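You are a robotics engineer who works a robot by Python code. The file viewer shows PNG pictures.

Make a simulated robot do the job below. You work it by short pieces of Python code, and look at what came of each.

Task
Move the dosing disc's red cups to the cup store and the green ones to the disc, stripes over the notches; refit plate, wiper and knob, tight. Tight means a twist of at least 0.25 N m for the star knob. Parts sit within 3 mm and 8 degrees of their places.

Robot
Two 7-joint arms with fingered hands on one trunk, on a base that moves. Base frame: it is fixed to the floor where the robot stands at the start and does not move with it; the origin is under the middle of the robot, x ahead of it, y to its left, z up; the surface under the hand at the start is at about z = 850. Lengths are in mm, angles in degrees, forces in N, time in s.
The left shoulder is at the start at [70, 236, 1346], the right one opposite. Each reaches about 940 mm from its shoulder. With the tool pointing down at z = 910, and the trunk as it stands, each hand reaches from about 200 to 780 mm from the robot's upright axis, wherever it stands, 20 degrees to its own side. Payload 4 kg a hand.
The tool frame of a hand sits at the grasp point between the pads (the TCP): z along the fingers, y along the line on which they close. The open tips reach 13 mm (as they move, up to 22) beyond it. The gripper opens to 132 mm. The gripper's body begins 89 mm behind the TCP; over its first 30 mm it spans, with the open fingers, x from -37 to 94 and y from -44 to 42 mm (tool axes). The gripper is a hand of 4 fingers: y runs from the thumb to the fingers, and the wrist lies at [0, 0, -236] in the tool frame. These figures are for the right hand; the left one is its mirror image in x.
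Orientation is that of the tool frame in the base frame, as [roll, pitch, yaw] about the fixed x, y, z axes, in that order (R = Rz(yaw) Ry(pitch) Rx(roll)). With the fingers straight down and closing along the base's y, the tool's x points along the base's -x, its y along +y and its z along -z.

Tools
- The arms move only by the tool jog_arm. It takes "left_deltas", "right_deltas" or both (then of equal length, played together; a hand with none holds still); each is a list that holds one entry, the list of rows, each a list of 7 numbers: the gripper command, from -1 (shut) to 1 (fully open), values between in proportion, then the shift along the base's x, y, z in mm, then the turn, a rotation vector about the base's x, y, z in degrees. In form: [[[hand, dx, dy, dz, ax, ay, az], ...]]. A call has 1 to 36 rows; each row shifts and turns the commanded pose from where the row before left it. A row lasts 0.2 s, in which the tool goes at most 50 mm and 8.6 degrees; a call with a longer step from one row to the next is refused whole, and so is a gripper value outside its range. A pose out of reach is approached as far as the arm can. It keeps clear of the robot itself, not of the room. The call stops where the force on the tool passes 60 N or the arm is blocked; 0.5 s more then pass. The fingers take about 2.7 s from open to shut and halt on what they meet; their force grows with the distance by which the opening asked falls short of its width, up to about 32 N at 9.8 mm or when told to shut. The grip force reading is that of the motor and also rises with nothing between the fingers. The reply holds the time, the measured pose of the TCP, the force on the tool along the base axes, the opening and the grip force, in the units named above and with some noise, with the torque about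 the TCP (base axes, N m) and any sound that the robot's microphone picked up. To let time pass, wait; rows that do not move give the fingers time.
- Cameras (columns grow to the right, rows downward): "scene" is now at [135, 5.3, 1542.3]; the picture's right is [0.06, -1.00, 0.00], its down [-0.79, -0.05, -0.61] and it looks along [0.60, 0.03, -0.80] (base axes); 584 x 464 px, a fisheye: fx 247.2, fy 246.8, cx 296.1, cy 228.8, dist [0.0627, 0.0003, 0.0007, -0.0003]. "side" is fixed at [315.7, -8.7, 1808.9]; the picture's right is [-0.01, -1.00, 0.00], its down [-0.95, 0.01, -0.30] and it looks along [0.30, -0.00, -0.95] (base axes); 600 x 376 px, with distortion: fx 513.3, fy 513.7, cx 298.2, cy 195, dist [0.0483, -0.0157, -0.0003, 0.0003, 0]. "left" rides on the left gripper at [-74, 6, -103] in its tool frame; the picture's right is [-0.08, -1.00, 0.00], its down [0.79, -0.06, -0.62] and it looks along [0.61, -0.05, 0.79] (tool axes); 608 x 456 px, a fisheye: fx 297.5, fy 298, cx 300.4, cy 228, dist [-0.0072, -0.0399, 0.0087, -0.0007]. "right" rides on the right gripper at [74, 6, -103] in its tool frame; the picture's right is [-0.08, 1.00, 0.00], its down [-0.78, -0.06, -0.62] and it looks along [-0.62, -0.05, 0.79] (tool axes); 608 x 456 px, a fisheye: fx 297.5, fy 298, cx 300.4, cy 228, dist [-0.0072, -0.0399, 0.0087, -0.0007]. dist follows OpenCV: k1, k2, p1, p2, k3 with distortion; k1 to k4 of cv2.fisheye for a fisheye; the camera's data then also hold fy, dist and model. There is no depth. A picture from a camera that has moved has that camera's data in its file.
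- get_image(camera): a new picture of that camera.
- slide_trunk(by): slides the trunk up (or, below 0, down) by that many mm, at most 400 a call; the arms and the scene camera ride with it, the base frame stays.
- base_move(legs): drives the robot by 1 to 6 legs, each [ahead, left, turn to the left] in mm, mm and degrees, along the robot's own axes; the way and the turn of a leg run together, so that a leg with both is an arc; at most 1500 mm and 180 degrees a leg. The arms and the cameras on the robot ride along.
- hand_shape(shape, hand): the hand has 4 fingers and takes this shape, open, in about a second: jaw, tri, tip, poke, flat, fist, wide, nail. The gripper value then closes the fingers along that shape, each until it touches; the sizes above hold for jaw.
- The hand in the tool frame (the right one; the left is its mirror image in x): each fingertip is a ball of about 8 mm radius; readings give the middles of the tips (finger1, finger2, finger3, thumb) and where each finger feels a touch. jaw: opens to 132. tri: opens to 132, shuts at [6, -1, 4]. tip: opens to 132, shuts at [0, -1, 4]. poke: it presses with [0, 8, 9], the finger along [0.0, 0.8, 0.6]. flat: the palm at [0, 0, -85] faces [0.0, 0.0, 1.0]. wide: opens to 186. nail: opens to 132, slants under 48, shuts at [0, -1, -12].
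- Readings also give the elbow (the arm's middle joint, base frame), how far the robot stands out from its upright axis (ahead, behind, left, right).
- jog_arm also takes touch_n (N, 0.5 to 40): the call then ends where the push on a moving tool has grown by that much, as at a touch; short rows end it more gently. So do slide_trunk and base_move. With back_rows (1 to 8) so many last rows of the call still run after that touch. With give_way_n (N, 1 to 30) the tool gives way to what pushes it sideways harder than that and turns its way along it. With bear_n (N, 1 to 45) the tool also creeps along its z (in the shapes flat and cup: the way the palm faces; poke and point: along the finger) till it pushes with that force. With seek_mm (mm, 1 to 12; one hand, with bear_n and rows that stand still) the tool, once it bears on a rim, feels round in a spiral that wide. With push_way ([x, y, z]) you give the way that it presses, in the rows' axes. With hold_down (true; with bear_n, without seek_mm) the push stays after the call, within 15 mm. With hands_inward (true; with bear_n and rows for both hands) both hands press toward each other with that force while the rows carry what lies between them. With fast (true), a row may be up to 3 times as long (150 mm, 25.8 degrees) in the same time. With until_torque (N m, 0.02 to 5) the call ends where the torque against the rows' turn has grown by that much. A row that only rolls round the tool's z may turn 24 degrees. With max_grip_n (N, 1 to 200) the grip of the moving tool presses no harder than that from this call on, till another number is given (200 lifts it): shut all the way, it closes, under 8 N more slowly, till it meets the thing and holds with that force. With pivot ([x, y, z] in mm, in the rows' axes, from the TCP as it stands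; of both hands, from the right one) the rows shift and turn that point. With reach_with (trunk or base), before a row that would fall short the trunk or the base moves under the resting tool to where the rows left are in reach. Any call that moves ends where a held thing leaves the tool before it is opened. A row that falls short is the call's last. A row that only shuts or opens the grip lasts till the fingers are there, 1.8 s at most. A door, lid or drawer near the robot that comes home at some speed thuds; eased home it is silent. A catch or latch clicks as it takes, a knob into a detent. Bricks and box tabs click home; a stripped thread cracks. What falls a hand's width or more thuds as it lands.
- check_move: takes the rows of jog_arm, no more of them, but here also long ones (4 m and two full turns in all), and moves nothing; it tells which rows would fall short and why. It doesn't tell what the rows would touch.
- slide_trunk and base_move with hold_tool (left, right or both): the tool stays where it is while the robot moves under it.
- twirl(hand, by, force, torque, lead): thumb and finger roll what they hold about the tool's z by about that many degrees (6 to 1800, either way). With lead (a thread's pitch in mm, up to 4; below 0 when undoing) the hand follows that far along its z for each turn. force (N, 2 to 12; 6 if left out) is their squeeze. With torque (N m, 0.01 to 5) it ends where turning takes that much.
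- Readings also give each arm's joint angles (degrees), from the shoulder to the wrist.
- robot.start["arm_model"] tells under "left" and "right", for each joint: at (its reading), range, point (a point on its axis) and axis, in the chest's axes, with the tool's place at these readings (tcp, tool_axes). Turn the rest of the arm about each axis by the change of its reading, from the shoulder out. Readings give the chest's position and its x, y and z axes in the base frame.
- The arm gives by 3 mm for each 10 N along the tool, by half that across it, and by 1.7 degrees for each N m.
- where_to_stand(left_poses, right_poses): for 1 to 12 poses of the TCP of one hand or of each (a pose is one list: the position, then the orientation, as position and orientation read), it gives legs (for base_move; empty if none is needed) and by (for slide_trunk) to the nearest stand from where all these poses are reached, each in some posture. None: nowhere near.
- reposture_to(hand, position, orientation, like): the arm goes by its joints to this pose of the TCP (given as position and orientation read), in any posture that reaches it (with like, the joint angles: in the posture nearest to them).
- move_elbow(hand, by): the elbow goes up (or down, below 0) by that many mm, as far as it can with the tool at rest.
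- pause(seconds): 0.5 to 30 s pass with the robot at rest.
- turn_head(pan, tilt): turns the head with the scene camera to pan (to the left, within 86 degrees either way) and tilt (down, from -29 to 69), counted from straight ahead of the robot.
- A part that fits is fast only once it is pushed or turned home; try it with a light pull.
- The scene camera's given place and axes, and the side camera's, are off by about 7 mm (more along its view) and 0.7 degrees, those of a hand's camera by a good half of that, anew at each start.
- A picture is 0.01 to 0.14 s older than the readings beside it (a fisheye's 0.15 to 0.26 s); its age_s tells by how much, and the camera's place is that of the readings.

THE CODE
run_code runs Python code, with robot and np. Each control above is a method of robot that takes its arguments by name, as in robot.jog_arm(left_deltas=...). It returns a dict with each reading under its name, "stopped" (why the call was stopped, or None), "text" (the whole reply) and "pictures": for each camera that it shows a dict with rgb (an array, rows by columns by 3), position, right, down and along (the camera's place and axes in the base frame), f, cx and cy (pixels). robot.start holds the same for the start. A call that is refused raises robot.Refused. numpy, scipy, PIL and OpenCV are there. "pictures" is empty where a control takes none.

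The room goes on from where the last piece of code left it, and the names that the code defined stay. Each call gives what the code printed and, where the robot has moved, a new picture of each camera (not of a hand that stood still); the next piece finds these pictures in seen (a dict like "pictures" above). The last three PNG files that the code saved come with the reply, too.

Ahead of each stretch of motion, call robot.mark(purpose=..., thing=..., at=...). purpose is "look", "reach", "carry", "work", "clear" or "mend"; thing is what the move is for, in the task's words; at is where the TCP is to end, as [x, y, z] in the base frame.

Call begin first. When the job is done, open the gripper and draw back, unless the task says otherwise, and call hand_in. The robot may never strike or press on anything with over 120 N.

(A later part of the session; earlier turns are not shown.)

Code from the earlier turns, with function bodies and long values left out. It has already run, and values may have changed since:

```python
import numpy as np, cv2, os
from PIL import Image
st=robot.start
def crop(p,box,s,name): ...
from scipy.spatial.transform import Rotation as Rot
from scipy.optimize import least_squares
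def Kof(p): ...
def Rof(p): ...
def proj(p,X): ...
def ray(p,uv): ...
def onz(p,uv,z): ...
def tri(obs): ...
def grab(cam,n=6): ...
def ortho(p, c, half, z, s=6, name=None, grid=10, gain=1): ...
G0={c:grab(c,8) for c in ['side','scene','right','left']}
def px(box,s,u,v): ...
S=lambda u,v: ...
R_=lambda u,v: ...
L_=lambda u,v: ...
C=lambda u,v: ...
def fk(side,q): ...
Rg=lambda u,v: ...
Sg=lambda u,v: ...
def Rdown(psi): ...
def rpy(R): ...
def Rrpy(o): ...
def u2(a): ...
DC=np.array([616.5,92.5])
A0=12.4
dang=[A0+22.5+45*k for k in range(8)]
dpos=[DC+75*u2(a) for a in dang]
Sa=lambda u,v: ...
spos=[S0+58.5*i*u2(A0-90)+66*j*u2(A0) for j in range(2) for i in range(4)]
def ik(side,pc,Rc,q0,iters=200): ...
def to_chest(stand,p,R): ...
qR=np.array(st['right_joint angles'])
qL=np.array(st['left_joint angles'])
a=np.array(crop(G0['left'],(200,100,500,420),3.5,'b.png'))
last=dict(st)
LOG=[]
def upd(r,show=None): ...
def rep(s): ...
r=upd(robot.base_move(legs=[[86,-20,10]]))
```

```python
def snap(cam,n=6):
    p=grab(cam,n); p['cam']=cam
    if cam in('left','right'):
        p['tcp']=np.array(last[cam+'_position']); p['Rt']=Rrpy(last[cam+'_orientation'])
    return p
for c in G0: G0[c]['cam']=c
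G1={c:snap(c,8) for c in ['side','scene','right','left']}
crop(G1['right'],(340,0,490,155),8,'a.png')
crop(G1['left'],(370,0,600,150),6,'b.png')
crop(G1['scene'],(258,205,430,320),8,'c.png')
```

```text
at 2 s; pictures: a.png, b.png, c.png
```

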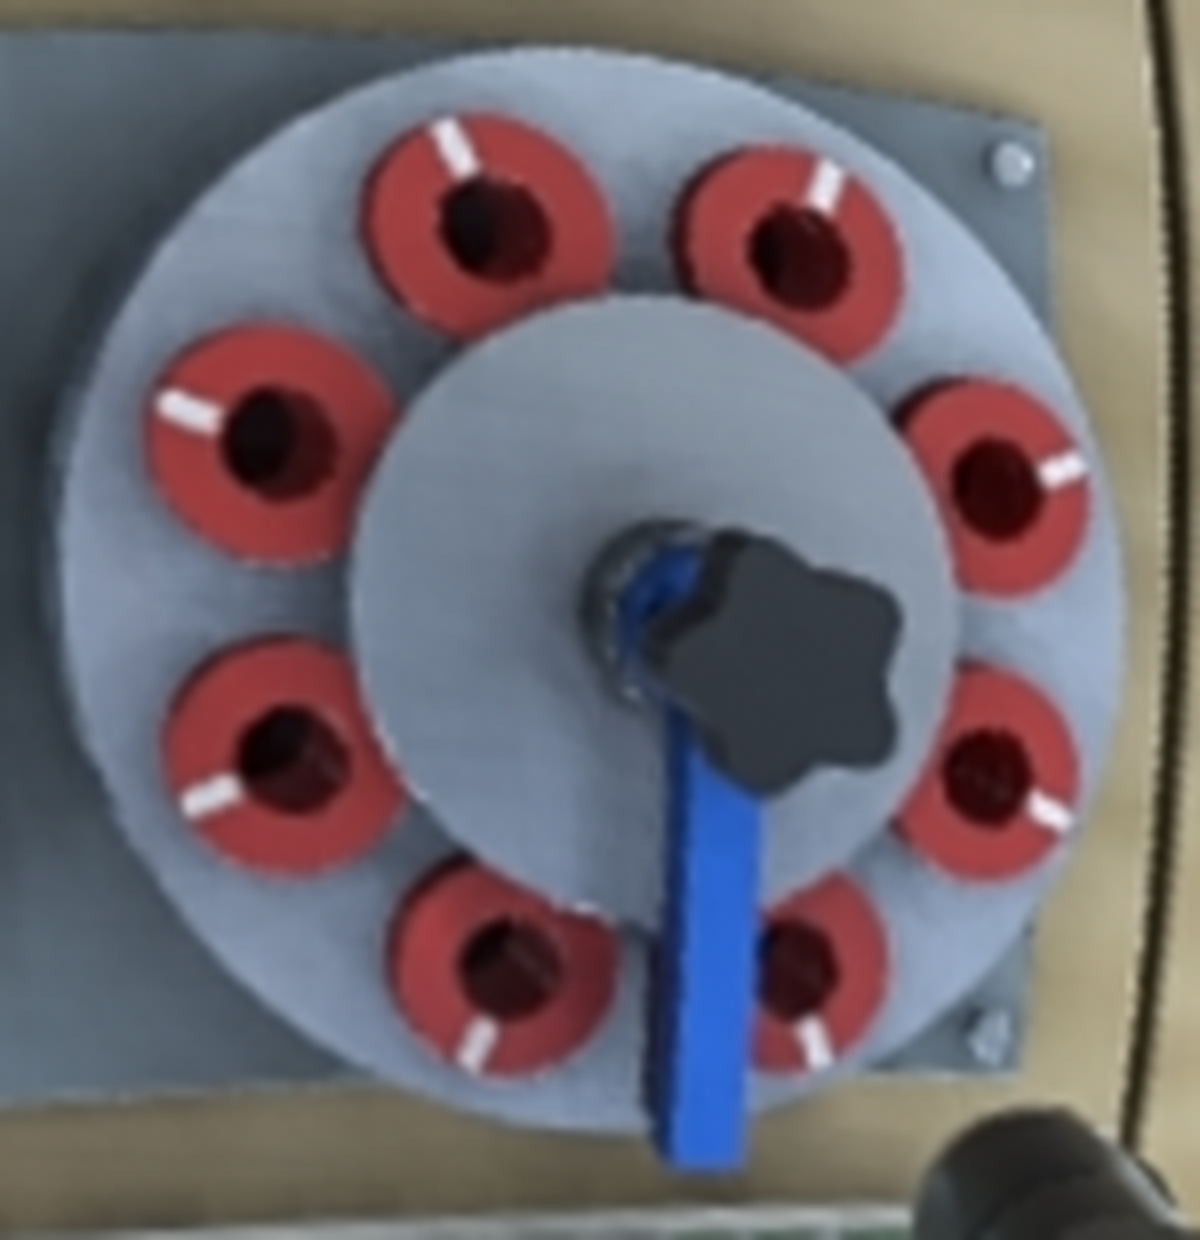

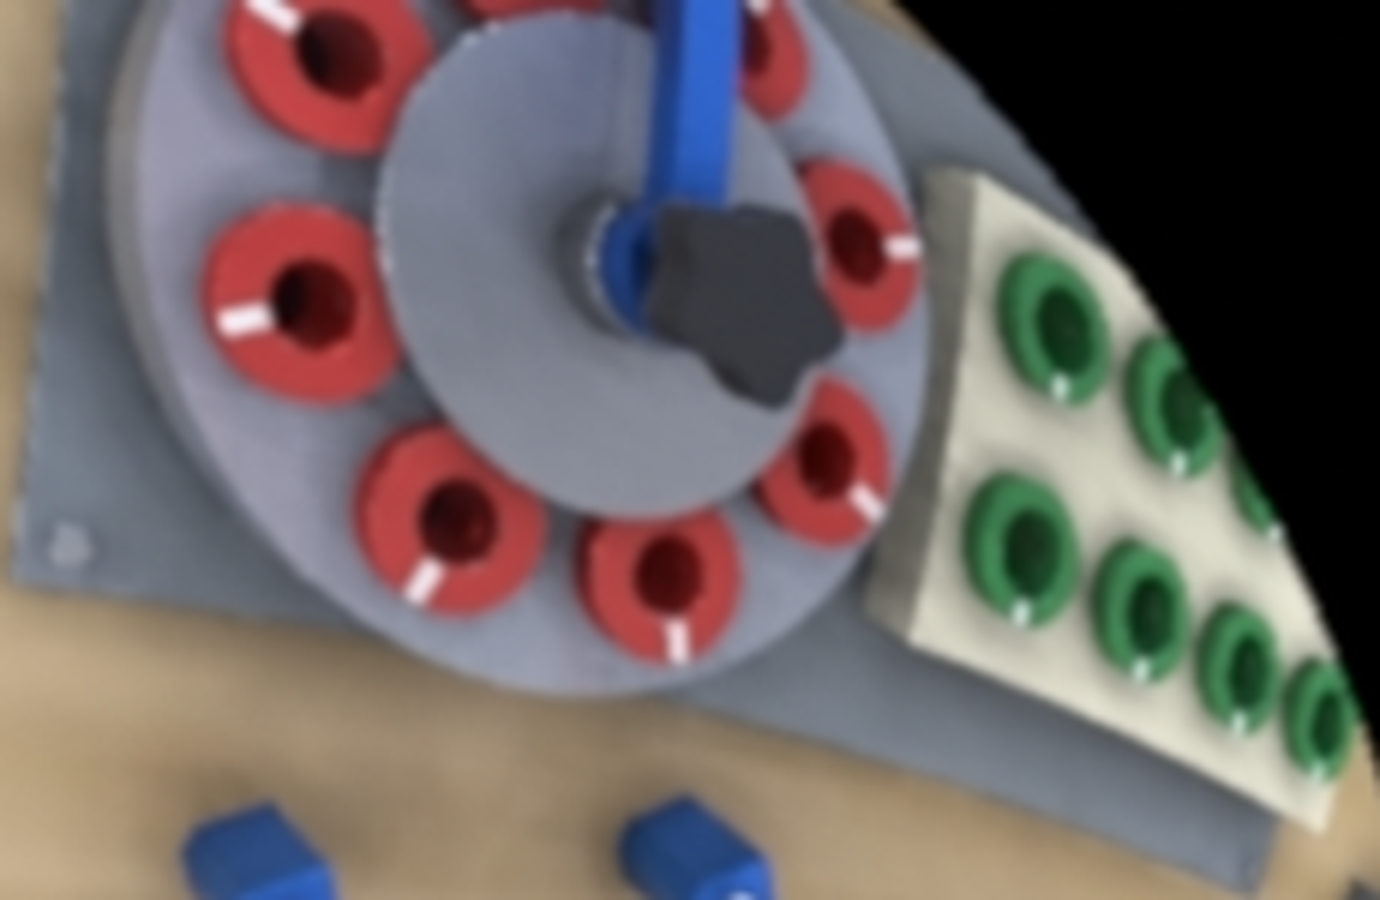

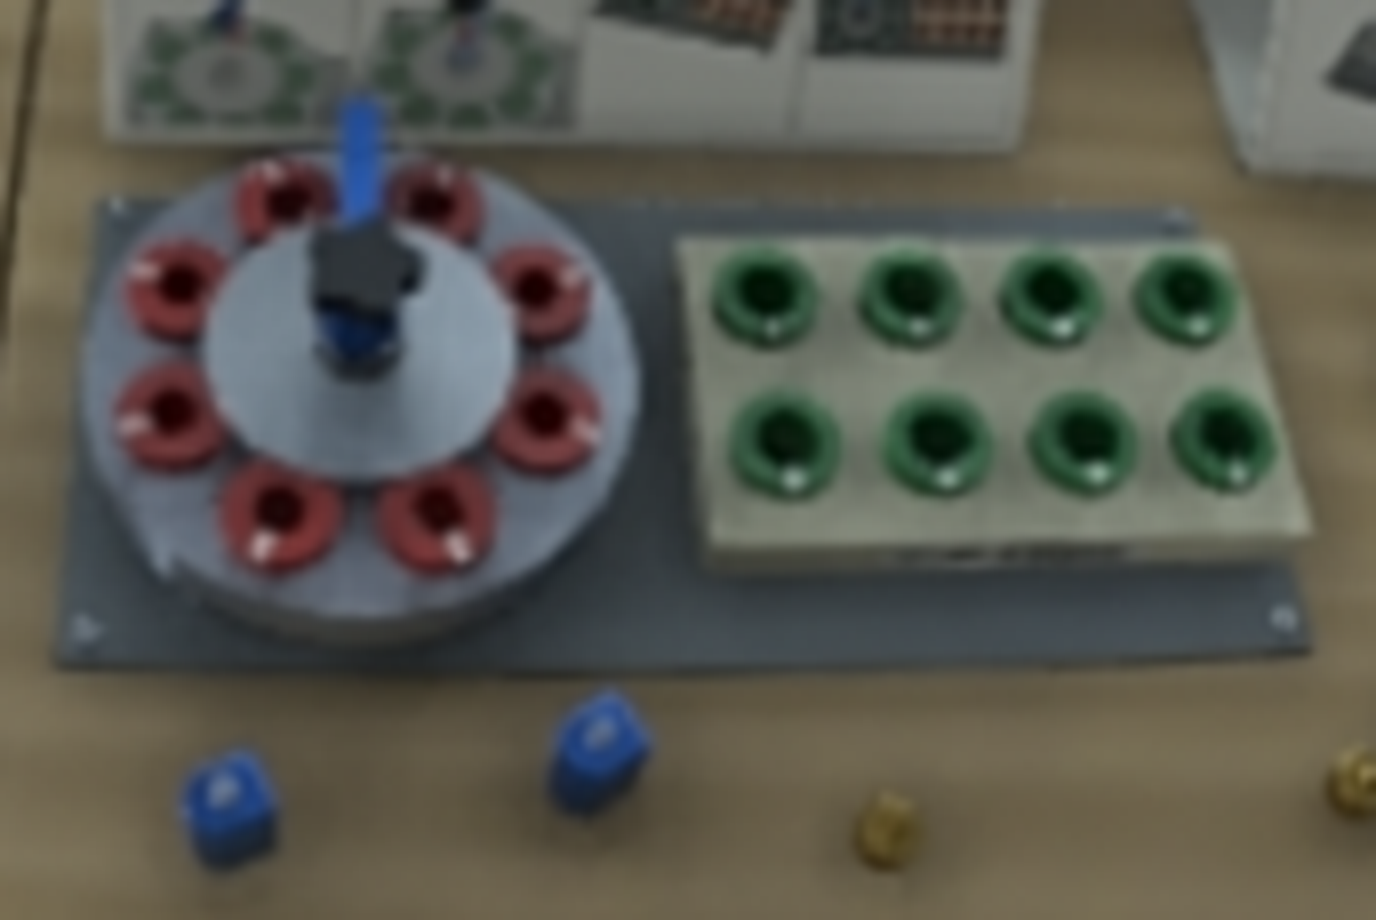

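```python
from scipy import ndimage as ndi
CAL={c:np.zeros(6) for c in ['left','right','scene','side']}
def cor(p,c=None):
    c=CAL[p['cam']] if c is None else c
    R=Rof(p); q=dict(p); q['position']=p['position']+R.T@c[:3]
    R2=Rot.from_rotvec(np.radians(c[3:])).as_matrix()@R
    q['right'],q['down'],q['along']=R2; return q
def samp(p,X):
    sh=X.shape[:-1]; uv=proj(p,X.reshape(-1,3)); rgb=np.asarray(p['rgb'],float)
    o=np.stack([ndi.map_coordinates(rgb[...,i],[uv[:,1],uv[:,0]],order=3,mode='constant',cval=0) for i in range(3)],-1)
    return o.reshape(*sh,3)
def colscore(c,col):
    return c[...,0]-0.5*(c[...,1]+c[...,2]) if col=='r' else c[...,1]-0.5*(c[...,0]+c[...,2])
RB={'r':9.5,'g':13.0}; RO=21.0
def fitcirc(P,c0,r0,fixr=False):
    f=(lambda v:np.hypot(*(P-v[:2]).T)-r0) if fixr else (lambda v:np.hypot(*(P-v[:2]).T)-v[2])
    r=least_squares(f,[*c0] if fixr else [*c0,r0],loss='soft_l1',f_scale=0.2)
    return r.x[:2],(r0 if fixr else r.x[2]),np.median(np.abs(r.fun))
def coarse(p,c,z,col,rad=10):
    s=2; g=np.arange(-(rad+26)*s,(rad+26)*s+1)/s; X,Y=np.meshgrid(g,g,indexing='ij')
    im=samp(p,np.stack([X+c[0],Y+c[1],np.full(X.shape,z)],-1)); sc=colscore(im,col).astype(np.float32)
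    g2=np.arange(-26*s,26*s+1)/s; rr=np.hypot(*np.meshgrid(g2,g2)); T=((rr>RB[col])&(rr<RO)).astype(np.float32)
    m=cv2.matchTemplate(sc,T,cv2.TM_CCOEFF_NORMED); i,j=np.unravel_index(m.argmax(),m.shape)
    return np.array([c[0]+i/s-rad,c[1]+j/s-rad]),m.max()
def cupfit(p,c,z,col,rad=10,ang=None):
    """bore edge circle and stripe on the plane z"""
    q=1
    if rad: c,q=coarse(p,c,z,col,rad)
    c=np.array(c[:2],float); rb=RB[col]
    for it in range(2):
        A=np.radians(np.arange(0,360,5.)); rs=np.arange(rb-4,rb+4.01,0.2)
        X=np.stack([c[0]+np.outer(np.cos(A),rs),c[1]+np.outer(np.sin(A),rs),np.full((len(A),len(rs)),z)],-1)
        im=samp(p,X); ch=im[...,0 if col=='r' else 1]; cs=colscore(im,col)
        ref=np.median(cs[:,-3:].mean(1)); P=[]
        for i in range(len(A)):
            if cs[i,-3:].mean()<0.75*ref or im[i,-4:].min(-1).mean()>1.35*np.median(im[:,-4:].min(-1))+8: continue
            lo,hi=ch[i,:5].mean(),ch[i,-5:].mean()
            if hi-lo<25: continue
            k=np.where((ch[i,:-1]<(lo+hi)/2)&(ch[i,1:]>=(lo+hi)/2))[0]
            if len(k)!=1: continue
            k=k[0]; r=rs[k]+0.2*((lo+hi)/2-ch[i,k])/(ch[i,k+1]-ch[i,k]); P.append(c+r*np.array([np.cos(A[i]),np.sin(A[i])]))
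        if len(P)<20: return None
        c,r,e=fitcirc(np.array(P),c,rb)
    A=np.arange(0,360,1.); rs=np.arange(rb+2,RO-1.9,0.5)
    X=np.stack([c[0]+np.outer(np.cos(np.radians(A)),rs),c[1]+np.outer(np.sin(np.radians(A)),rs),np.full((len(A),len(rs)),z)],-1)
    w=samp(p,X).min(-1).mean(1)
    if ang is None: a0=A[ndi.gaussian_filter1d(w,3,mode='wrap').argmax()]
    else:
        d=(A-ang+180)%360-180; a0=A[np.where(abs(d)<25,ndi.gaussian_filter1d(w,3,mode='wrap'),0).argmax()]
    d=(A-a0+180)%360-180; ww=np.clip(w-np.median(w)-0.25*(w[int(a0)]-np.median(w)),0,None)*(abs(d)<20)
    a=a0+(ww*d).sum()/max(ww.sum(),1e-9)
    return dict(c=c,r=r,e=e,n=len(P),a=a%360,q=q,uv=proj(p,[*c,z])[0])
OBS=[]
def observe(p,items,zd=918,zs=910,pr=True,rad=10,minq=0.6,minn=42):
    pc=cor(p); out=[]
    for kind,k,col in items:
        c,z,a=(dpos[k],zd,dang[k]) if kind=='d' else (spos[k],zs,A0+180)
        uv=proj(pc,[*c,z])[0]; H,W=p['rgb'].shape[:2]
        if not(8<uv[0]<W-8 and 8<uv[1]<H-8): continue
        f=cupfit(pc,c,z,col,rad,ang=a)
        if f is None or f['q']<minq or f['n']<minn or abs(f['r']-RB[col])>1.5: continue
        if pr: print(p['cam'],kind,k,f['c'].round(1),(f['c']-c).round(1),'r %.1f e %.2f n %d da %.1f q %.2f'%(f['r'],f['e'],f['n'],(f['a']-a+180)%360-180,f['q']))
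        out.append((p,kind,k,f['uv']))
    return out
ALL=[('d',k,'r') for k in range(8)]+[('s',k,'g') for k in range(8)]
for p in [G0['right'],G1['right'],G0['left'],G1['left'],G1['side'],G1['scene']]:
    OBS+=observe(p,ALL); print()
print([robot.get_image(camera='right')['pictures']['right']['position'] for i in range(4)])
```

```text
right d 1 [629.1 167.5] [-0.5  1.2] r 9.6 e 0.22 n 50 da -1.1 q 0.69
right d 2 [573.5 155.3] [-0.1  1.3] r 9.8 e 0.23 n 54 da -1.3 q 0.71
right d 3 [542.7 107.2] [0.  1.5] r 9.9 e 0.16 n 63 da -0.9 q 0.75
right d 4 [554.5  51.4] [-0.5  1.8] r 9.8 e 0.12 n 65 da -0.7 q 0.80
right d 5 [601.8  20.3] [-1.6  1.7] r 9.8 e 0.23 n 56 da -0.6 q 0.80
right d 6 [657.5  32.2] [-1.9  1.2] r 9.6 e 0.16 n 65 da -0.6 q 0.75
right d 7 [688.3  80. ] [-2.1  0.7] r 9.8 e 0.12 n 48 da 1.7 q 0.65
right s 0 [618.  -73.3] [1.4 0.3] r 13.0 e 0.23 n 68 da -0.6 q 0.88
right s 1 [ 629.9 -131. ] [ 0.7 -0.3] r 13.0 e 0.22 n 67 da 0.2 q 0.89
right s 2 [ 642.  -188.7] [ 0.3 -0.8] r 13.0 e 0.12 n 67 da 0.7 q 0.88
right s 3 [ 654.3 -246.2] [-0.  -1.2] r 12.9 e 0.11 n 68 da 0.1 q 0.87
right s 4 [683.1 -59.2] [2.1 0.2] r 13.1 e 0.19 n 67 da 0.7 q 0.85
right s 5 [ 695.3 -117.3] [ 1.7 -0.8] r 12.8 e 0.25 n 67 da -0.4 q 0.87
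right s 6 [ 707.4 -175. ] [ 1.2 -1.3] r 12.7 e 0.13 n 66 da -0.2 q 0.84
right s 7 [ 719.2 -232.5] [ 0.5 -1.6] r 12.7 e 0.20 n 67 da 0.5 q 0.86

right d 1 [627.9 168.4] [-1.7  2.1] r 9.9 e 0.16 n 54 da -0.1 q 0.73
right d 2 [572.3 156.1] [-1.3  2.1] r 10.0 e 0.11 n 55 da -1.2 q 0.73
right d 3 [541.8 108.4] [-0.9  2.7] r 10.0 e 0.11 n 57 da 0.2 q 0.78
right d 4 [553.7  52.6] [-1.3  3. ] r 9.8 e 0.18 n 60 da -0.5 q 0.82
right d 5 [601.   21.9] [-2.4  3.2] r 9.9 e 0.12 n 56 da 0.1 q 0.84
right d 6 [656.6  33.7] [-2.8  2.7] r 9.9 e 0.18 n 65 da -1.1 q 0.82
right d 7 [687.4  81.2] [-2.9  1.8] r 9.8 e 0.17 n 64 da 0.5 q 0.76
right s 0 [618.8 -70.4] [2.2 3.2] r 12.6 e 0.27 n 68 da -0.3 q 0.90
right s 1 [ 631.8 -127.7] [2.6 3.1] r 12.9 e 0.14 n 67 da 0.6 q 0.89
right s 2 [ 644.  -185.5] [2.3 2.4] r 12.9 e 0.13 n 66 da -0.1 q 0.88
right s 3 [ 656.3 -242.6] [2.1 2.4] r 12.8 e 0.10 n 67 da 0.8 q 0.87
right s 4 [684.7 -56.2] [3.6 3.2] r 12.9 e 0.12 n 67 da 0.4 q 0.88
right s 5 [ 696.9 -114.1] [3.3 2.4] r 13.0 e 0.15 n 67 da -0.1 q 0.88
right s 6 [ 709.  -171.6] [2.8 2.1] r 12.9 e 0.16 n 67 da 0.6 q 0.88
right s 7 [ 721.3 -229. ] [2.6 1.8] r 12.9 e 0.12 n 67 da 0.6 q 0.87

left d 3 [543.9 105.9] [1.2 0.3] r 9.5 e 0.22 n 61 da 1.4 q 0.81
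left d 4 [556.3  50.7] [1.3 1.2] r 9.5 e 0.11 n 56 da 1.9 q 0.75
left s 0 [621.2 -65.9] [4.6 7.7] r 12.6 e 0.11 n 66 da 3.2 q 0.72

left d 1 [629.5 168.9] [-0.1  2.6] r 9.6 e 0.20 n 53 da 2.6 q 0.67
left d 2 [574.3 156.9] [0.7 2.9] r 9.4 e 0.11 n 66 da 2.0 q 0.82
left d 3 [543.6 108.8] [1.  3.1] r 9.6 e 0.14 n 65 da 1.2 q 0.77
left d 4 [556.3  53.5] [1.3 3.9] r 9.6 e 0.14 n 55 da 1.4 q 0.71
left d 5 [604.1  22.9] [0.7 4.2] r 9.5 e 0.08 n 50 da 0.6 q 0.68
left d 6 [659.6  34.5] [0.2 3.6] r 9.6 e 0.07 n 52 da -1.2 q 0.71
left s 0 [622.6 -62.2] [ 6.  11.4] r 12.5 e 0.13 n 65 da 1.8 q 0.62
left s 1 [ 635.4 -120.4] [ 6.2 10.3] r 12.6 e 0.17 n 65 da 2.5 q 0.63
left s 4 [687.8 -48.3] [ 6.7 11.1] r 12.7 e 0.08 n 66 da 1.6 q 0.60

side d 0 [682.3 133.2] [ 4.3 -2.2] r 9.8 e 0.17 n 55 da -1.0 q 0.69
side d 1 [633.5 163.9] [ 3.8 -2.5] r 9.9 e 0.20 n 59 da -0.3 q 0.77
side d 2 [577.2 151.6] [ 3.6 -2.4] r 9.9 e 0.13 n 65 da 0.9 q 0.79
side d 3 [546.4 102.7] [ 3.8 -2.9] r 9.9 e 0.16 n 65 da 1.3 q 0.83
side d 4 [559.   46.2] [ 4.  -3.4] r 9.9 e 0.15 n 61 da 0.1 q 0.82
side d 5 [607.5  15.5] [ 4.2 -3.1] r 9.9 e 0.14 n 52 da 0.8 q 0.77
side d 6 [664.2  27.8] [ 4.8 -3.2] r 10.1 e 0.15 n 58 da -0.7 q 0.76
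side d 7 [694.8  76.4] [ 4.4 -2.9] r 9.8 e 0.24 n 57 da 0.0 q 0.68
side s 0 [625.1 -77.4] [ 8.5 -3.8] r 13.2 e 0.17 n 66 da 1.1 q 0.86
side s 1 [ 638.4 -137. ] [ 9.2 -6.2] r 13.3 e 0.06 n 66 da 0.6 q 0.84
side s 2 [ 651.5 -196.3] [ 9.8 -8.4] r 13.3 e 0.17 n 66 da 1.2 q 0.84
side s 3 [ 664.8 -255.9] [ 10.5 -10.9] r 13.3 e 0.12 n 66 da 0.9 q 0.83
side s 4 [692.1 -62.7] [11.1 -3.2] r 13.3 e 0.12 n 66 da 0.5 q 0.84
side s 5 [ 705.5 -122. ] [11.9 -5.4] r 13.2 e 0.12 n 66 da 0.7 q 0.83
side s 6 [ 718.7 -181.6] [12.5 -7.9] r 13.2 e 0.15 n 66 da 0.1 q 0.80
side s 7 [ 731.8 -241. ] [ 13.  -10.2] r 13.3 e 0.14 n 67 da 0.8 q 0.76

scene d 1 [628.5 164.4] [-1.2 -1.9] r 9.1 e 0.05 n 54 da -2.0 q 0.68
scene d 2 [572.5 151.9] [-1.1 -2.1] r 9.3 e 0.18 n 59 da -2.7 q 0.69
scene d 3 [542.4 103.7] [-0.3 -2. ] r 9.2 e 0.21 n 56 da 0.2 q 0.77
scene d 4 [555.1  48.4] [ 0.1 -1.2] r 9.2 e 0.24 n 60 da 2.5 q 0.73
scene d 5 [602.7  17.9] [-0.6 -0.7] r 9.3 e 0.14 n 57 da 1.6 q 0.66
scene d 6 [658.4  30.6] [-1.  -0.4] r 9.1 e 0.29 n 48 da 1.9 q 0.61
scene s 0 [618.  -72.9] [1.4 0.7] r 12.5 e 0.12 n 66 da 2.1 q 0.75
scene s 1 [ 631.1 -130.9] [ 1.9 -0.1] r 12.5 e 0.15 n 66 da 3.4 q 0.75
scene s 2 [ 643.9 -189.9] [ 2.2 -2. ] r 12.6 e 0.09 n 64 da 3.6 q 0.74
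scene s 3 [ 656.9 -248. ] [ 2.6 -3. ] r 12.5 e 0.16 n 67 da 1.7 q 0.72
scene s 4 [684.  -58.1] [2.9 1.3] r 12.5 e 0.09 n 67 da 2.5 q 0.68
scene s 5 [ 697.3 -116.6] [ 3.6 -0.1] r 12.8 e 0.21 n 67 da 0.0 q 0.68
scene s 6 [ 710.1 -174.6] [ 3.9 -0.9] r 12.4 e 0.21 n 65 da 3.9 q 0.69
scene s 7 [ 723.1 -233.3] [ 4.4 -2.5] r 12.7 e 0.23 n 66 da 1.9 q 0.69

[array([ 584.9,  -76.6, 1319.2]), array([ 584.9,  -76.6, 1319.2]), array([ 584.9,  -76.6, 1319.2]), array([ 584.9,  -76.6, 1319.2])]
at 2 s; pictures: none, as the robot has not moved
```

```python
GEO=np.array([616.5,93.5,918,75,12.4, 619,-72,916,59,66.5,12.4])
def geo_pts(g):
    D=[np.r_[g[:2]+g[3]*u2(g[4]+22.5+45*k),g[2]] for k in range(8)]
    Sx=[np.r_[g[5:7]+g[8]*i*u2(g[10]-90)+g[9]*j*u2(g[10]),g[7]] for j in range(2) for i in range(4)]
    return {'d':np.array(D),'s':np.array(Sx)}
cams=['left','right','scene','side']
for p in G0.values(): p['pre']=True
def bundle(obs,pr=True):
    global GEO,dpos,spos,dang,A0,DC,ZD,ZS
    views=[]
    for o in obs:
        if not any(o[0] is v for v in views): views.append(o[0])
    byv=[[o for o in obs if o[0] is v] for v in views]
    nv=len(views); ng=len(GEO)
    def f(x):
        g=x[:ng]; c=x[ng:ng+24].reshape(4,6); pv=x[ng+24:].reshape(nv,6); Pt=geo_pts(g); res=[]
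        for v,ol,e in zip(views,byv,pv):
            q=cor(v,c[cams.index(v['cam'])]+e)
            X=np.array([Pt[o[1]][o[2]] for o in ol]); uv=np.array([o[3] for o in ol])
            res.append(((proj(q,X)-uv)/(0.25 if v['cam']!='side' else 0.15)).ravel())
            sp,sa=(0.25,0.05) if not v.get('pre') else (1.2,0.1)
            res.append(e/np.r_[[sp]*3,[sa]*3])
        for i in range(4): res.append(c[i]/(np.r_[2.3,2.3,3,.3,.3,.3] if i<2 else np.r_[4,4,7,.5,.5,.5]))
        res.append([(g[4]-g[10])/0.1,(g[2]-g[7])/5])
        return np.concatenate(res)
    x0=np.r_[GEO,np.concatenate([CAL[c] for c in cams]),np.zeros(6*nv)]
    r=least_squares(f,x0,loss='soft_l1',f_scale=1.5)
    GEO=r.x[:ng]
    for i,c in enumerate(cams): CAL[c]=r.x[ng+6*i:ng+6*i+6]
    sd=np.sqrt(np.diag(np.linalg.inv(r.jac.T@r.jac)))
    Pt=geo_pts(GEO); dpos=[v[:2] for v in Pt['d']]; spos=[v[:2] for v in Pt['s']]; A0=GEO[4]; dang=[A0+22.5+45*k for k in range(8)]; DC=GEO[:2].copy(); ZD=GEO[2]; ZS=GEO[7]
    if pr:
        print('GEO',GEO.round(2),'\n sd',sd[:ng].round(2),'rms',np.sqrt(np.mean(r.fun**2)).round(2))
        for i,c in enumerate(cams): print(c,CAL[c].round(2),sd[ng+6*i:ng+6*i+6].round(2))
        print('view max',np.abs(r.x[ng+24:].reshape(nv,6)).max(0).round(2))
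np.set_printoptions(suppress=True,linewidth=170)
bundle(OBS)
OBS=[]
for p in [G0['right'],G1['right'],G0['left'],G1['left'],G1['side'],G1['scene'],G0['scene']]:
    OBS+=observe(p,ALL,ZD,ZS,pr=False,rad=4)
bundle(OBS)
```

```text
GEO [616.02  93.22 911.75  75.23  12.56 622.95 -74.15 896.08  61.19  69.09  12.51] 
 sd [2.06 1.76 3.35 0.48 0.2  2.2  2.17 3.54 0.42 0.48 0.2 ] rms 0.45
left [0.54 0.4  0.63 0.17 0.17 0.14] [1.86 1.93 2.13 0.22 0.2  0.2 ]
right [-1.08  1.15 -0.03  0.13  0.11  0.63] [2.04 1.96 2.06 0.18 0.16 0.19]
scene [-1.62  0.36 -4.05  0.14  0.03 -0.09] [3.01 3.21 3.27 0.26 0.24 0.2 ]
side [-1.22  3.49  6.64  0.17  0.15 -0.03] [2.86 3.39 3.75 0.21 0.18 0.2 ]
view max [1.31 0.64 0.4  0.01 0.01 0.06]
GEO [616.04  93.25 911.62  75.27  12.53 622.94 -74.19 895.84  61.23  69.12  12.5 ] 
 sd [2.03 1.74 3.2  0.45 0.2  2.17 2.15 3.36 0.4  0.45 0.2 ] rms 0.43
left [0.12 0.31 0.59 0.17 0.15 0.1 ] [1.79 1.91 2.1  0.21 0.19 0.19]
right [-1.22  1.15 -0.06  0.13  0.11  0.61] [2.03 1.94 2.04 0.18 0.16 0.18]
scene [-1.55  0.44 -4.3   0.12  0.04 -0.11] [2.77 3.   3.1  0.23 0.22 0.18]
side [-1.15  3.52  6.38  0.17  0.15 -0.05] [2.83 3.39 3.63 0.21 0.18 0.19]
view max [1.21 0.67 0.43 0.06 0.01 0.06]
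at 2 s; pictures: none, as the robot has not moved
```

```python
def multi(ps,c,half,z,s,name,gain=1,marks=()):
    ims=[]
    for p in ps:
        im=ortho(cor(p),c,half,z,s,gain=gain)
        hx,hy=(half,half) if np.isscalar(half) else half
        for m in marks:
            u,v=(c[1]+hy-m[1])*s-.5,(c[0]+hx-m[0])*s-.5
            cv2.drawMarker(im,(int(round(u)),int(round(v))),(255,255,0),0,10,1)
            for rr in m[2:]: cv2.circle(im,(int(u*16),int(v*16)),int(rr*s*16),(255,255,0),1,cv2.LINE_AA,4)
        ims.append(im)
    Image.fromarray(np.hstack(ims)).save(name)
multi([G1['right'],G1['left'],G1['side']],DC,35,975,7,'a.png',gain=1.8,marks=[(*DC,21,16)])
```

```text
at 2 s; pictures: a.png
```

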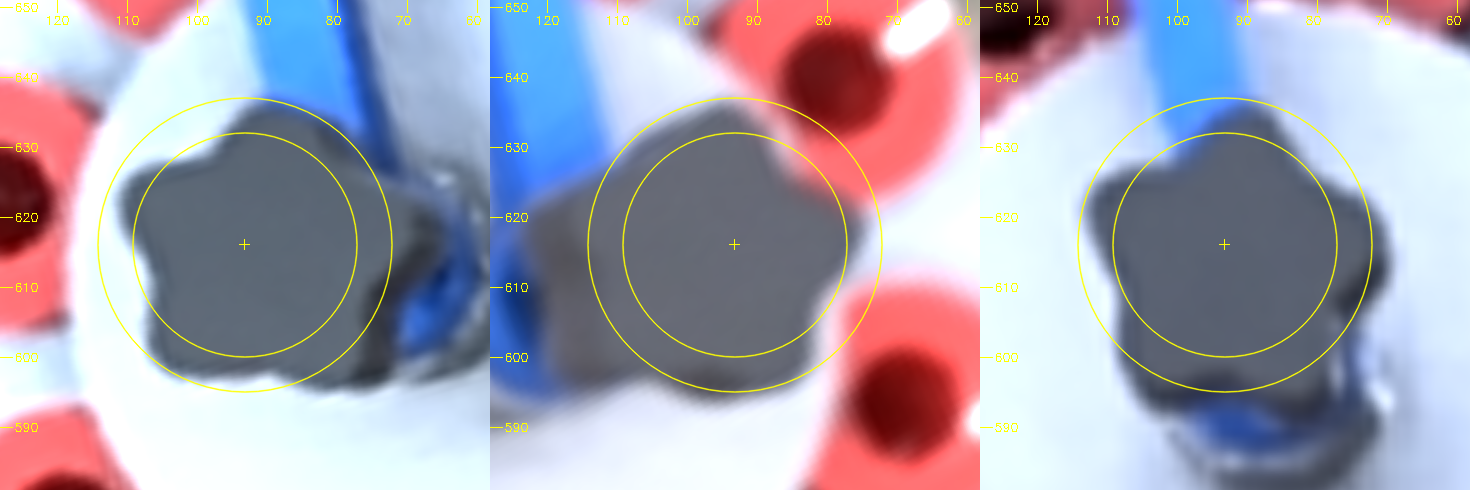

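```python
def pose(s):
    R=Rrpy(last[s+'_orientation']); return np.array(last[s+'_position'],float),R
def psi_of(s):
    """unwrapped hand yaw, using the last wrist joint"""
    R=pose(s)[1]; a=np.degrees(np.arctan2(R[1,1],R[0,1])); q7=last[s+'_joint angles'][6]
    est=200+q7 if s=='left' else 160-q7
    return a+360*round((est-a)/360)
GR={'left':1.0,'right':1.0}
def gv(w): return float(np.clip(w/66-1,-1,1))
def plan(s,wps,psi=None,w=None,vmax=40,amax=8.0,n=None,blend=25,rot=(0,1),wspan=(0,1),Rend=None):
    """rows through waypoints with rounded corners; the turn runs over the share rot of the way"""
    p0,R0=pose(s); a0=psi_of(s); a1=a0 if psi is None else psi
    P=[p0]+[np.array(v,float) for v in wps]; Q=[P[0]]
    for i in range(1,len(P)-1):
        d0=P[i]-P[i-1]; d1=P[i+1]-P[i]; l0,l1=np.linalg.norm(d0),np.linalg.norm(d1)
        b=min(blend,l0*0.5,l1*0.5); A=P[i]-d0/max(l0,1e-6)*b; B=P[i]+d1/max(l1,1e-6)*b
        for t in np.linspace(0,1,9): Q.append((1-t)**2*A+2*t*(1-t)*P[i]+t*t*B)
    Q.append(P[-1]); Q=np.array(Q); L=np.r_[0,np.cumsum(np.linalg.norm(np.diff(Q,axis=0),axis=1)+1e-6)]
    u=np.linspace(0,1,601); X=np.stack([np.interp(u*L[-1],L,Q[:,i]) for i in range(3)],1)
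    fr=np.clip((u-rot[0])/(rot[1]-rot[0]),0,1); fr=ndi.gaussian_filter1d(fr,12,mode='nearest'); fr=(fr-fr[0])/(fr[-1]-fr[0])
    Aa=a0+(a1-a0)*fr
    cost=np.r_[0,np.cumsum(np.maximum(np.linalg.norm(np.diff(X,axis=0),axis=1)/vmax,np.abs(np.diff(Aa))/amax)+1e-9)]
    if n is None: n=int(np.ceil(cost[-1]))+(2 if cost[-1]>1.5 else 1 if cost[-1]>0.4 else 0); n=max(n,1)
    wts=np.ones(n)
    if n>=5: wts[[0,-1]]=0.35; wts[[1,-2]]=0.75
    elif n>=3: wts[[0,-1]]=0.55
    tt=np.r_[0,np.cumsum(wts)]/wts.sum(); uu=np.interp(tt*cost[-1],cost,u)
    Xs=np.stack([np.interp(uu,u,X[:,i]) for i in range(3)],1); As=np.interp(uu,u,Aa)
    tilt0=Rot.from_matrix(Rdown(a0).T@R0).as_rotvec()
    tilt1=np.zeros(3) if Rend is None else Rot.from_matrix(Rdown(a1).T@Rend).as_rotvec()
    Rs=[Rdown(a)@Rot.from_rotvec(tilt0*(1-t)+tilt1*t).as_matrix() for a,t in zip(As,tt)]
    g0=GR[s]; g1=g0 if w is None else gv(w); rows=[]
    for i in range(n):
        fw=np.clip((tt[i+1]-wspan[0])/(wspan[1]-wspan[0]),0,1)
        rows.append([g0+(g1-g0)*fw,*(Xs[i+1]-Xs[i]),*Rot.from_matrix(Rs[i+1]@Rs[i].T).as_rotvec(degrees=True)])
    return [[float(x) for x in r] for r in rows]
def jog(left=None,right=None,**kw):
    a={}
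    if left and right:
        n=max(len(left),len(right))
        left=left+[[left[-1][0]]+[0]*6]*(n-len(left)); right=right+[[right[-1][0]]+[0]*6]*(n-len(right))
    if left: a['left_deltas']=[left]
    if right: a['right_deltas']=[right]
    r=upd(robot.jog_arm(**a,**kw))
    if left: GR['left']=left[-1][0]
    if right: GR['right']=right[-1][0]
    return r
def chk(left=None,right=None):
    a={}
    if left: a['left_deltas']=[left]
    if right: a['right_deltas']=[right]
    return robot.check_move(**a)['text']
rl=plan('left',[[*DC+[-10,15],1080],[*DC,1025]],psi=62,w=70,n=14,blend=50,rot=(0,.9))
rr=plan('right',[[*spos[1],1080],[*spos[1],965]],psi=A0+180,w=56,n=14,blend=60,rot=(0,1))
print(np.abs(np.array(rl)).max(0),np.abs(np.array(rr)).max(0)); print(chk(rl,rr))
```

```text
[ 0.97305017 13.07950274 17.25658734 20.84420904  0.00728323  0.01639152  3.5012571 ] [ 0.96696473  3.44614742  9.23121701 21.35778805  0.01831084  0.01208621  7.57811362]
every row is in reach
left fingertips at the last pose, as now bent (base frame): [[669.0, 147.0, 1022.0], [649.0, 158.0, 1022.0], [629.0, 168.0, 1022.0], [579.0, 25.0, 1023.0]]
right fingertips at the last pose, as now bent (base frame): [[567.0, -173.0, 962.0], [562.0, -151.0, 962.0], [557.0, -128.0, 962.0], [708.0, -118.0, 963.0]]
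at 2 s; pictures: scene, side
```

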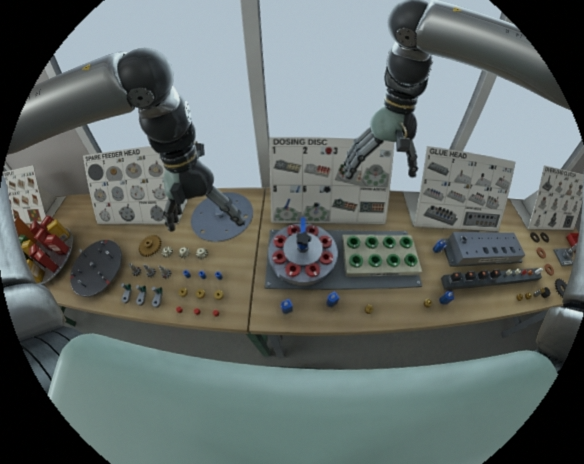

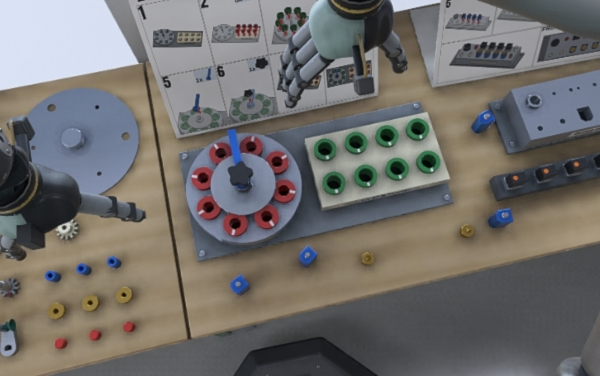

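```python
robot.mark(purpose='reach',thing='star knob (left hand); green cup (right hand)',at=[*map(float,DC),1025])
jog(rl,rr); rep('left'); rep('right')
G2={c:snap(c,6) for c in ['right','left']}
crop(G2['right'],(150,190,460,456),4,'a.png')
crop(G2['left'],(150,60,450,330),4,'b.png')
```

```text
left t 5.8 p [ 615.    94.1 1028.5] psi 62.1 z [ 0.003 -0.006] F [0.6, 0.8, -0.2] T [-0.01, 0.01, 0.01] w 69.7 gf 0.1 
   q [111.4, 6.1, -121.5, 90.5, -60.4, 20.7, -133.9] tips [[-22.6, 43.0, 5.4], [0.1, 42.9, 5.0], [23.4, 43.2, 5.2], [0.5, -44.2, 4.1]]
right t 5.8 p [ 634.4 -135.5  967.1] psi 192.5 z [-0.002  0.001] F [0.6, 0.2, -0.5] T [0.03, -0.01, -0.01] w 56.0 gf 0.0 
   q [106.7, 35.7, -126.0, 104.0, -61.5, 7.0, -26.6] tips [[22.6, 35.5, 4.8], [-0.1, 35.2, 5.0], [-22.4, 36.1, 4.8], [0.3, -37.5, 3.0]]
at 6 s; pictures: scene, right, left, side, a.png, b.png
```

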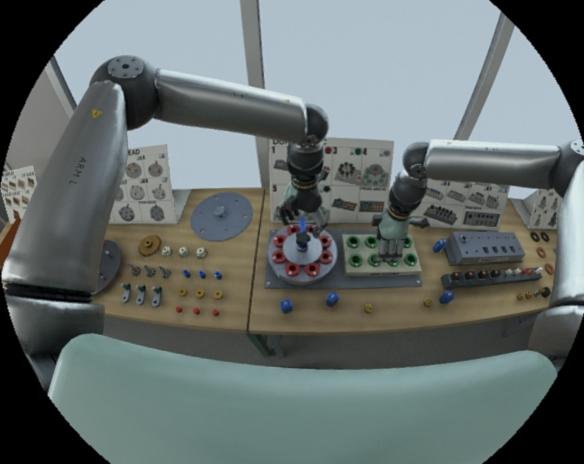

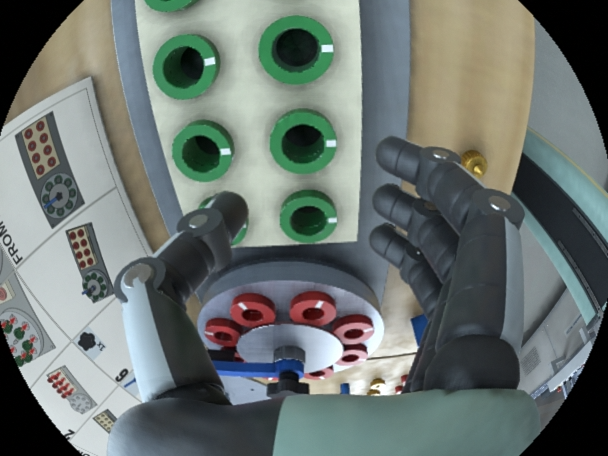

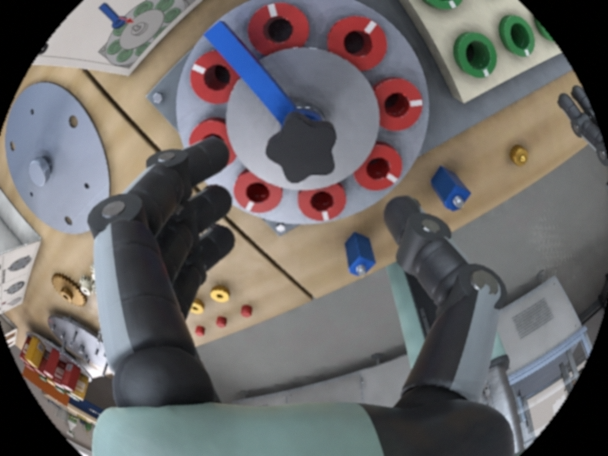

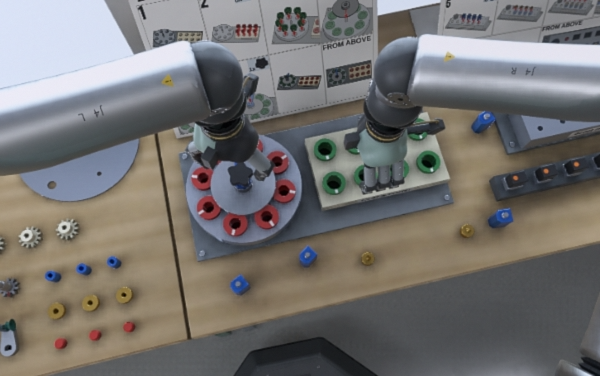

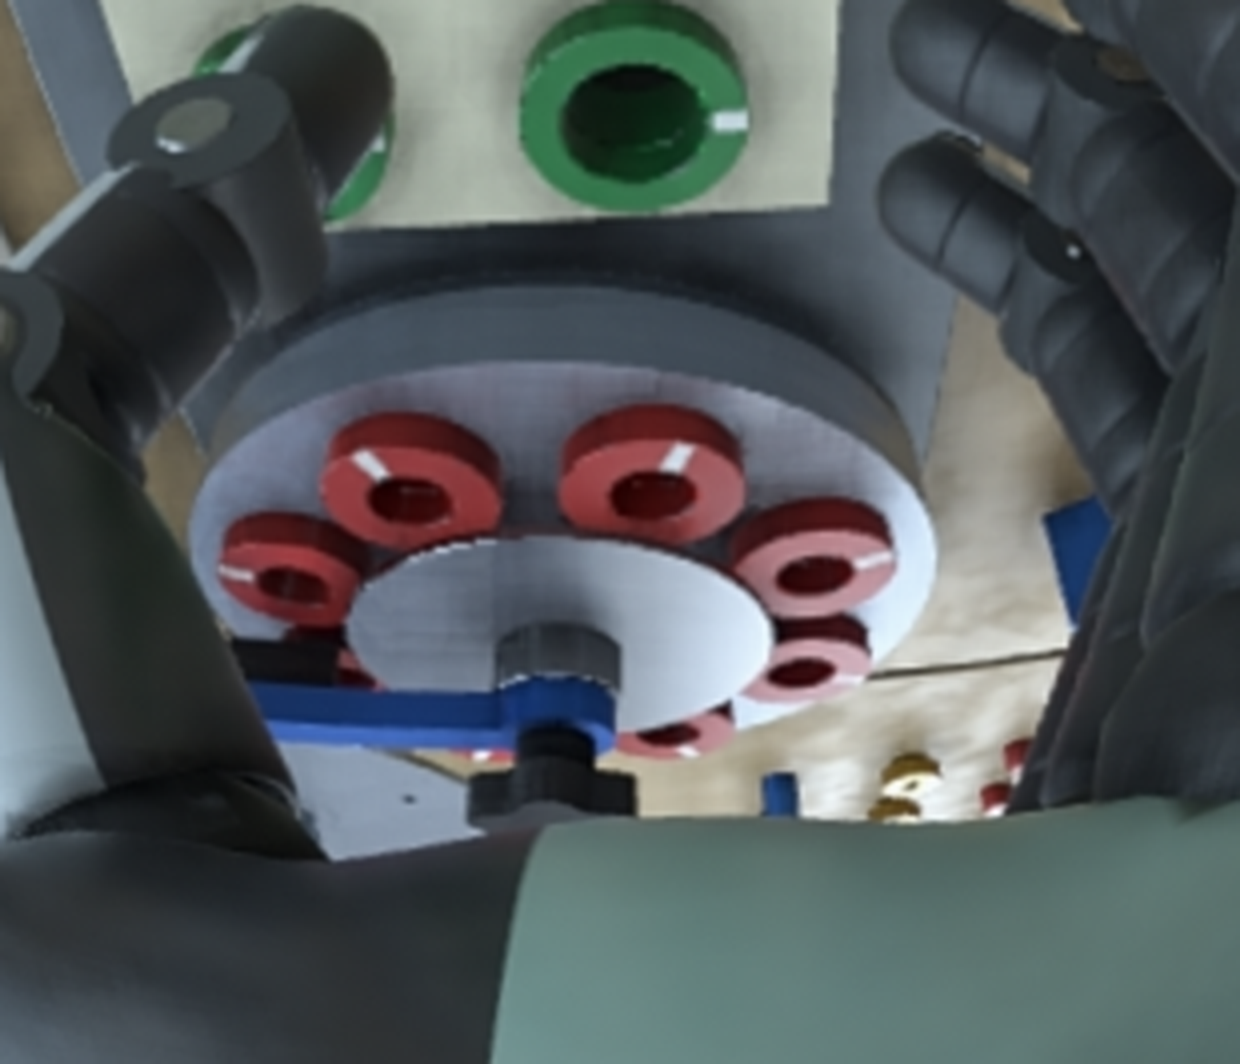

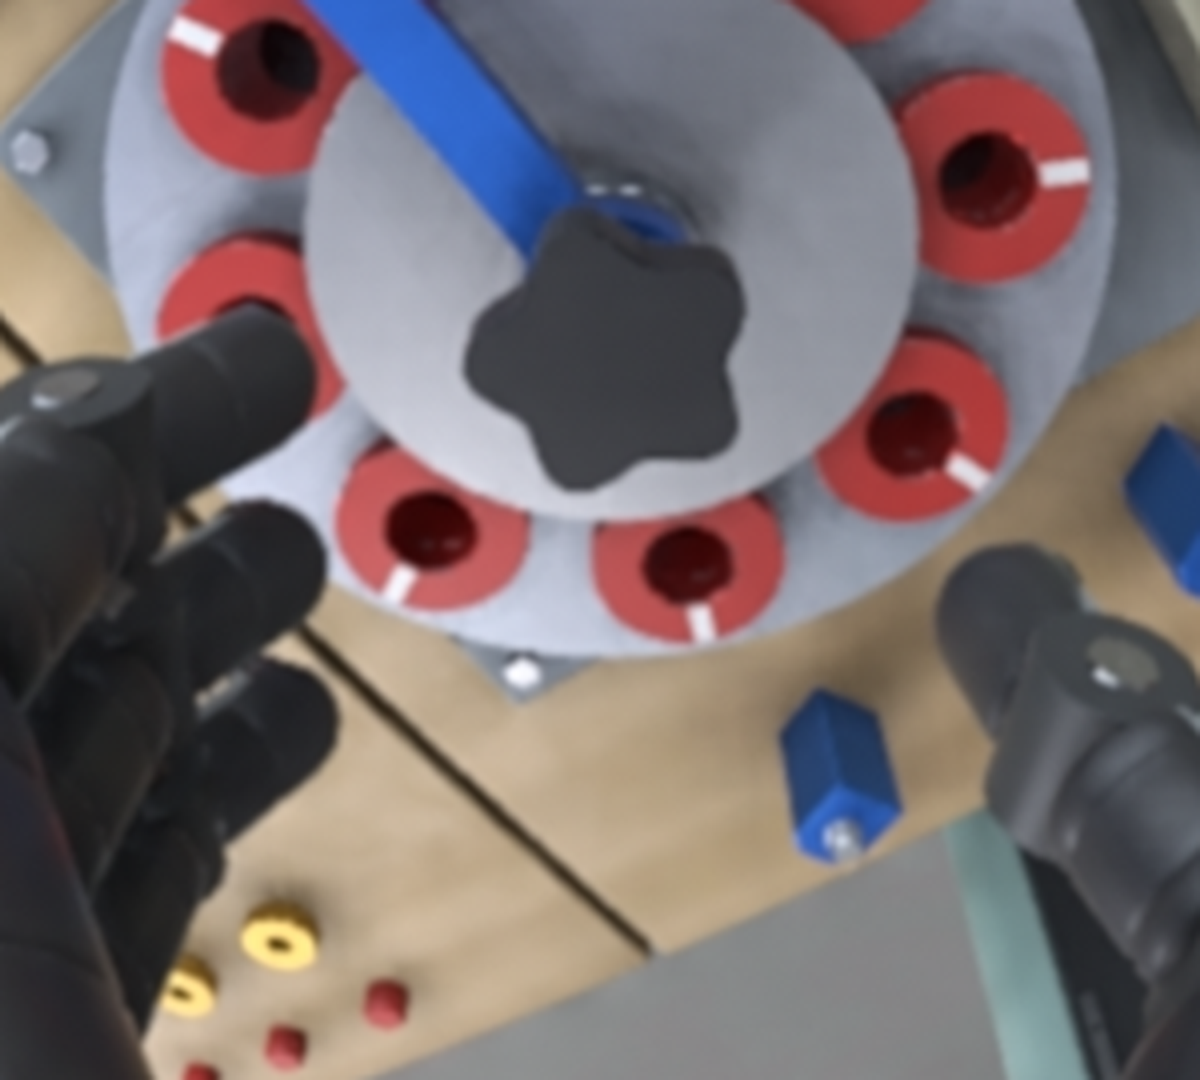

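```python
for p in G2.values(): OBS+=observe(p,ALL,ZD,ZS,rad=4)
bundle(OBS)
def plane(p,o,ex,ey,rx,ry,s,name=None,gain=1,grid=10):
    xs=rx[0]+(np.arange(int((rx[1]-rx[0])*s))+.5)/s; ys=ry[1]-(np.arange(int((ry[1]-ry[0])*s))+.5)/s
    Y,X=np.meshgrid(ys,xs,indexing='ij'); W=np.array(o)+X[...,None]*np.array(ex)+Y[...,None]*np.array(ey)
    uv=proj(cor(p),W.reshape(-1,3)).astype(np.float32)
    im=cv2.remap(np.asarray(p['rgb'],np.float32),uv[:,0].reshape(X.shape),uv[:,1].reshape(X.shape),cv2.INTER_CUBIC)
    im=np.clip(255*(np.clip(im,0,255)/255)**(1/gain),0,255).astype(np.uint8); ov=im.copy()
    for x in np.arange(np.ceil(rx[0]/grid)*grid,rx[1],grid):
        u=int((x-rx[0])*s); cv2.line(ov,(u,0),(u,im.shape[0]),(255,255,0),1); cv2.putText(im,str(int(x)),(u+2,12),0,0.4,(255,255,0),1)
    for y in np.arange(np.ceil(ry[0]/grid)*grid,ry[1],grid):
        v=int((ry[1]-y)*s); cv2.line(ov,(0,v),(im.shape[1],v),(255,255,0),1); cv2.putText(im,str(int(y)),(2,v-2),0,0.4,(255,255,0),1)
    im=cv2.addWeighted(im,0.75,ov,0.25,0)
    if name: Image.fromarray(im).save(name)
    return im
ea=np.r_[u2(A0),0]; eb=np.r_[u2(A0+90),0]; ez=np.array([0,0,1.])
plane(G2['right'],np.r_[DC,0]-6*eb,-ea,ez,(-110,110),(820,1000),6,'a.png',gain=1.5)
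p=G2['right']; plane(p,p['tcp']+9*p['Rt'][:,0],p['Rt'][:,1],-p['Rt'][:,2],(-90,90),(-20,100),6,'b.png',gain=1.5)
multi([G2['left'],G1['right'],G1['left']],DC,35,979,7,'c.png',gain=1.8,marks=[(*DC,21,16)])
```

```text
right s 0 [622.4 -78.8] [-0.5 -4.7] r 13.5 e 0.17 n 68 da -1.0 q 0.80
right s 1 [ 635.3 -137.8] [-0.9 -3.8] r 13.4 e 0.11 n 68 da -0.9 q 0.90
right s 2 [ 648.3 -196.3] [-1.2 -2.6] r 13.2 e 0.14 n 68 da -0.1 q 0.93
right s 5 [ 701.4 -123.1] [-2.3 -4. ] r 13.5 e 0.15 n 68 da -0.2 q 0.88
right s 6 [ 714.2 -181.6] [-2.8 -2.8] r 13.5 e 0.15 n 68 da 0.2 q 0.91
left d 0 [676.  132.4] [-1.7 -4.1] r 10.0 e 0.07 n 58 da -0.8 q 0.63
left d 2 [573.3 150.3] [ 0.5 -4.6] r 10.0 e 0.09 n 57 da 0.3 q 0.72
left d 3 [542.8 102.6] [ 0.9 -3.6] r 10.0 e 0.11 n 57 da 0.3 q 0.72
left d 4 [555.1  47.2] [ 0.7 -2.8] r 10.0 e 0.10 n 56 da -0.4 q 0.74
left d 5 [602.9  16.8] [-0.2 -2.3] r 9.8 e 0.08 n 55 da -0.9 q 0.78
left d 6 [658.1  28.9] [-1.2 -2.7] r 10.0 e 0.24 n 67 da -0.5 q 0.84
left d 7 [688.4  76.4] [-1.8 -3.9] r 9.6 e 0.14 n 66 da 1.4 q 0.83
left s 0 [622.3 -75.5] [-0.6 -1.3] r 13.2 e 0.09 n 67 da 1.6 q 0.83
left s 1 [ 635.4 -134.6] [-0.8 -0.7] r 13.1 e 0.10 n 65 da 2.1 q 0.77
GEO [615.61  94.45 905.36  76.25  12.46 622.5  -75.21 889.21  62.06  69.97  12.44] 
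 sd [0.68 0.58 1.88 0.15 0.13 0.51 0.47 1.9  0.13 0.18 0.14] rms 0.51
left [-3.56 -0.06  0.18  0.28  0.29  0.16] [0.83 1.27 1.58 0.15 0.12 0.12]
right [-1.94  0.6   0.21 -0.    0.17  0.6 ] [0.8  1.29 1.55 0.14 0.14 0.12]
scene [-2.94  1.98 -9.54  0.24  0.03 -0.15] [2.77 3.06 2.26 0.23 0.21 0.13]
side [-1.71  4.9  -0.27  0.25  0.11 -0.1 ] [2.69 3.49 2.17 0.21 0.17 0.13]
view max [0.85 1.53 1.2  0.06 0.03 0.07]
at 6 s; pictures: a.png, b.png, c.png
```

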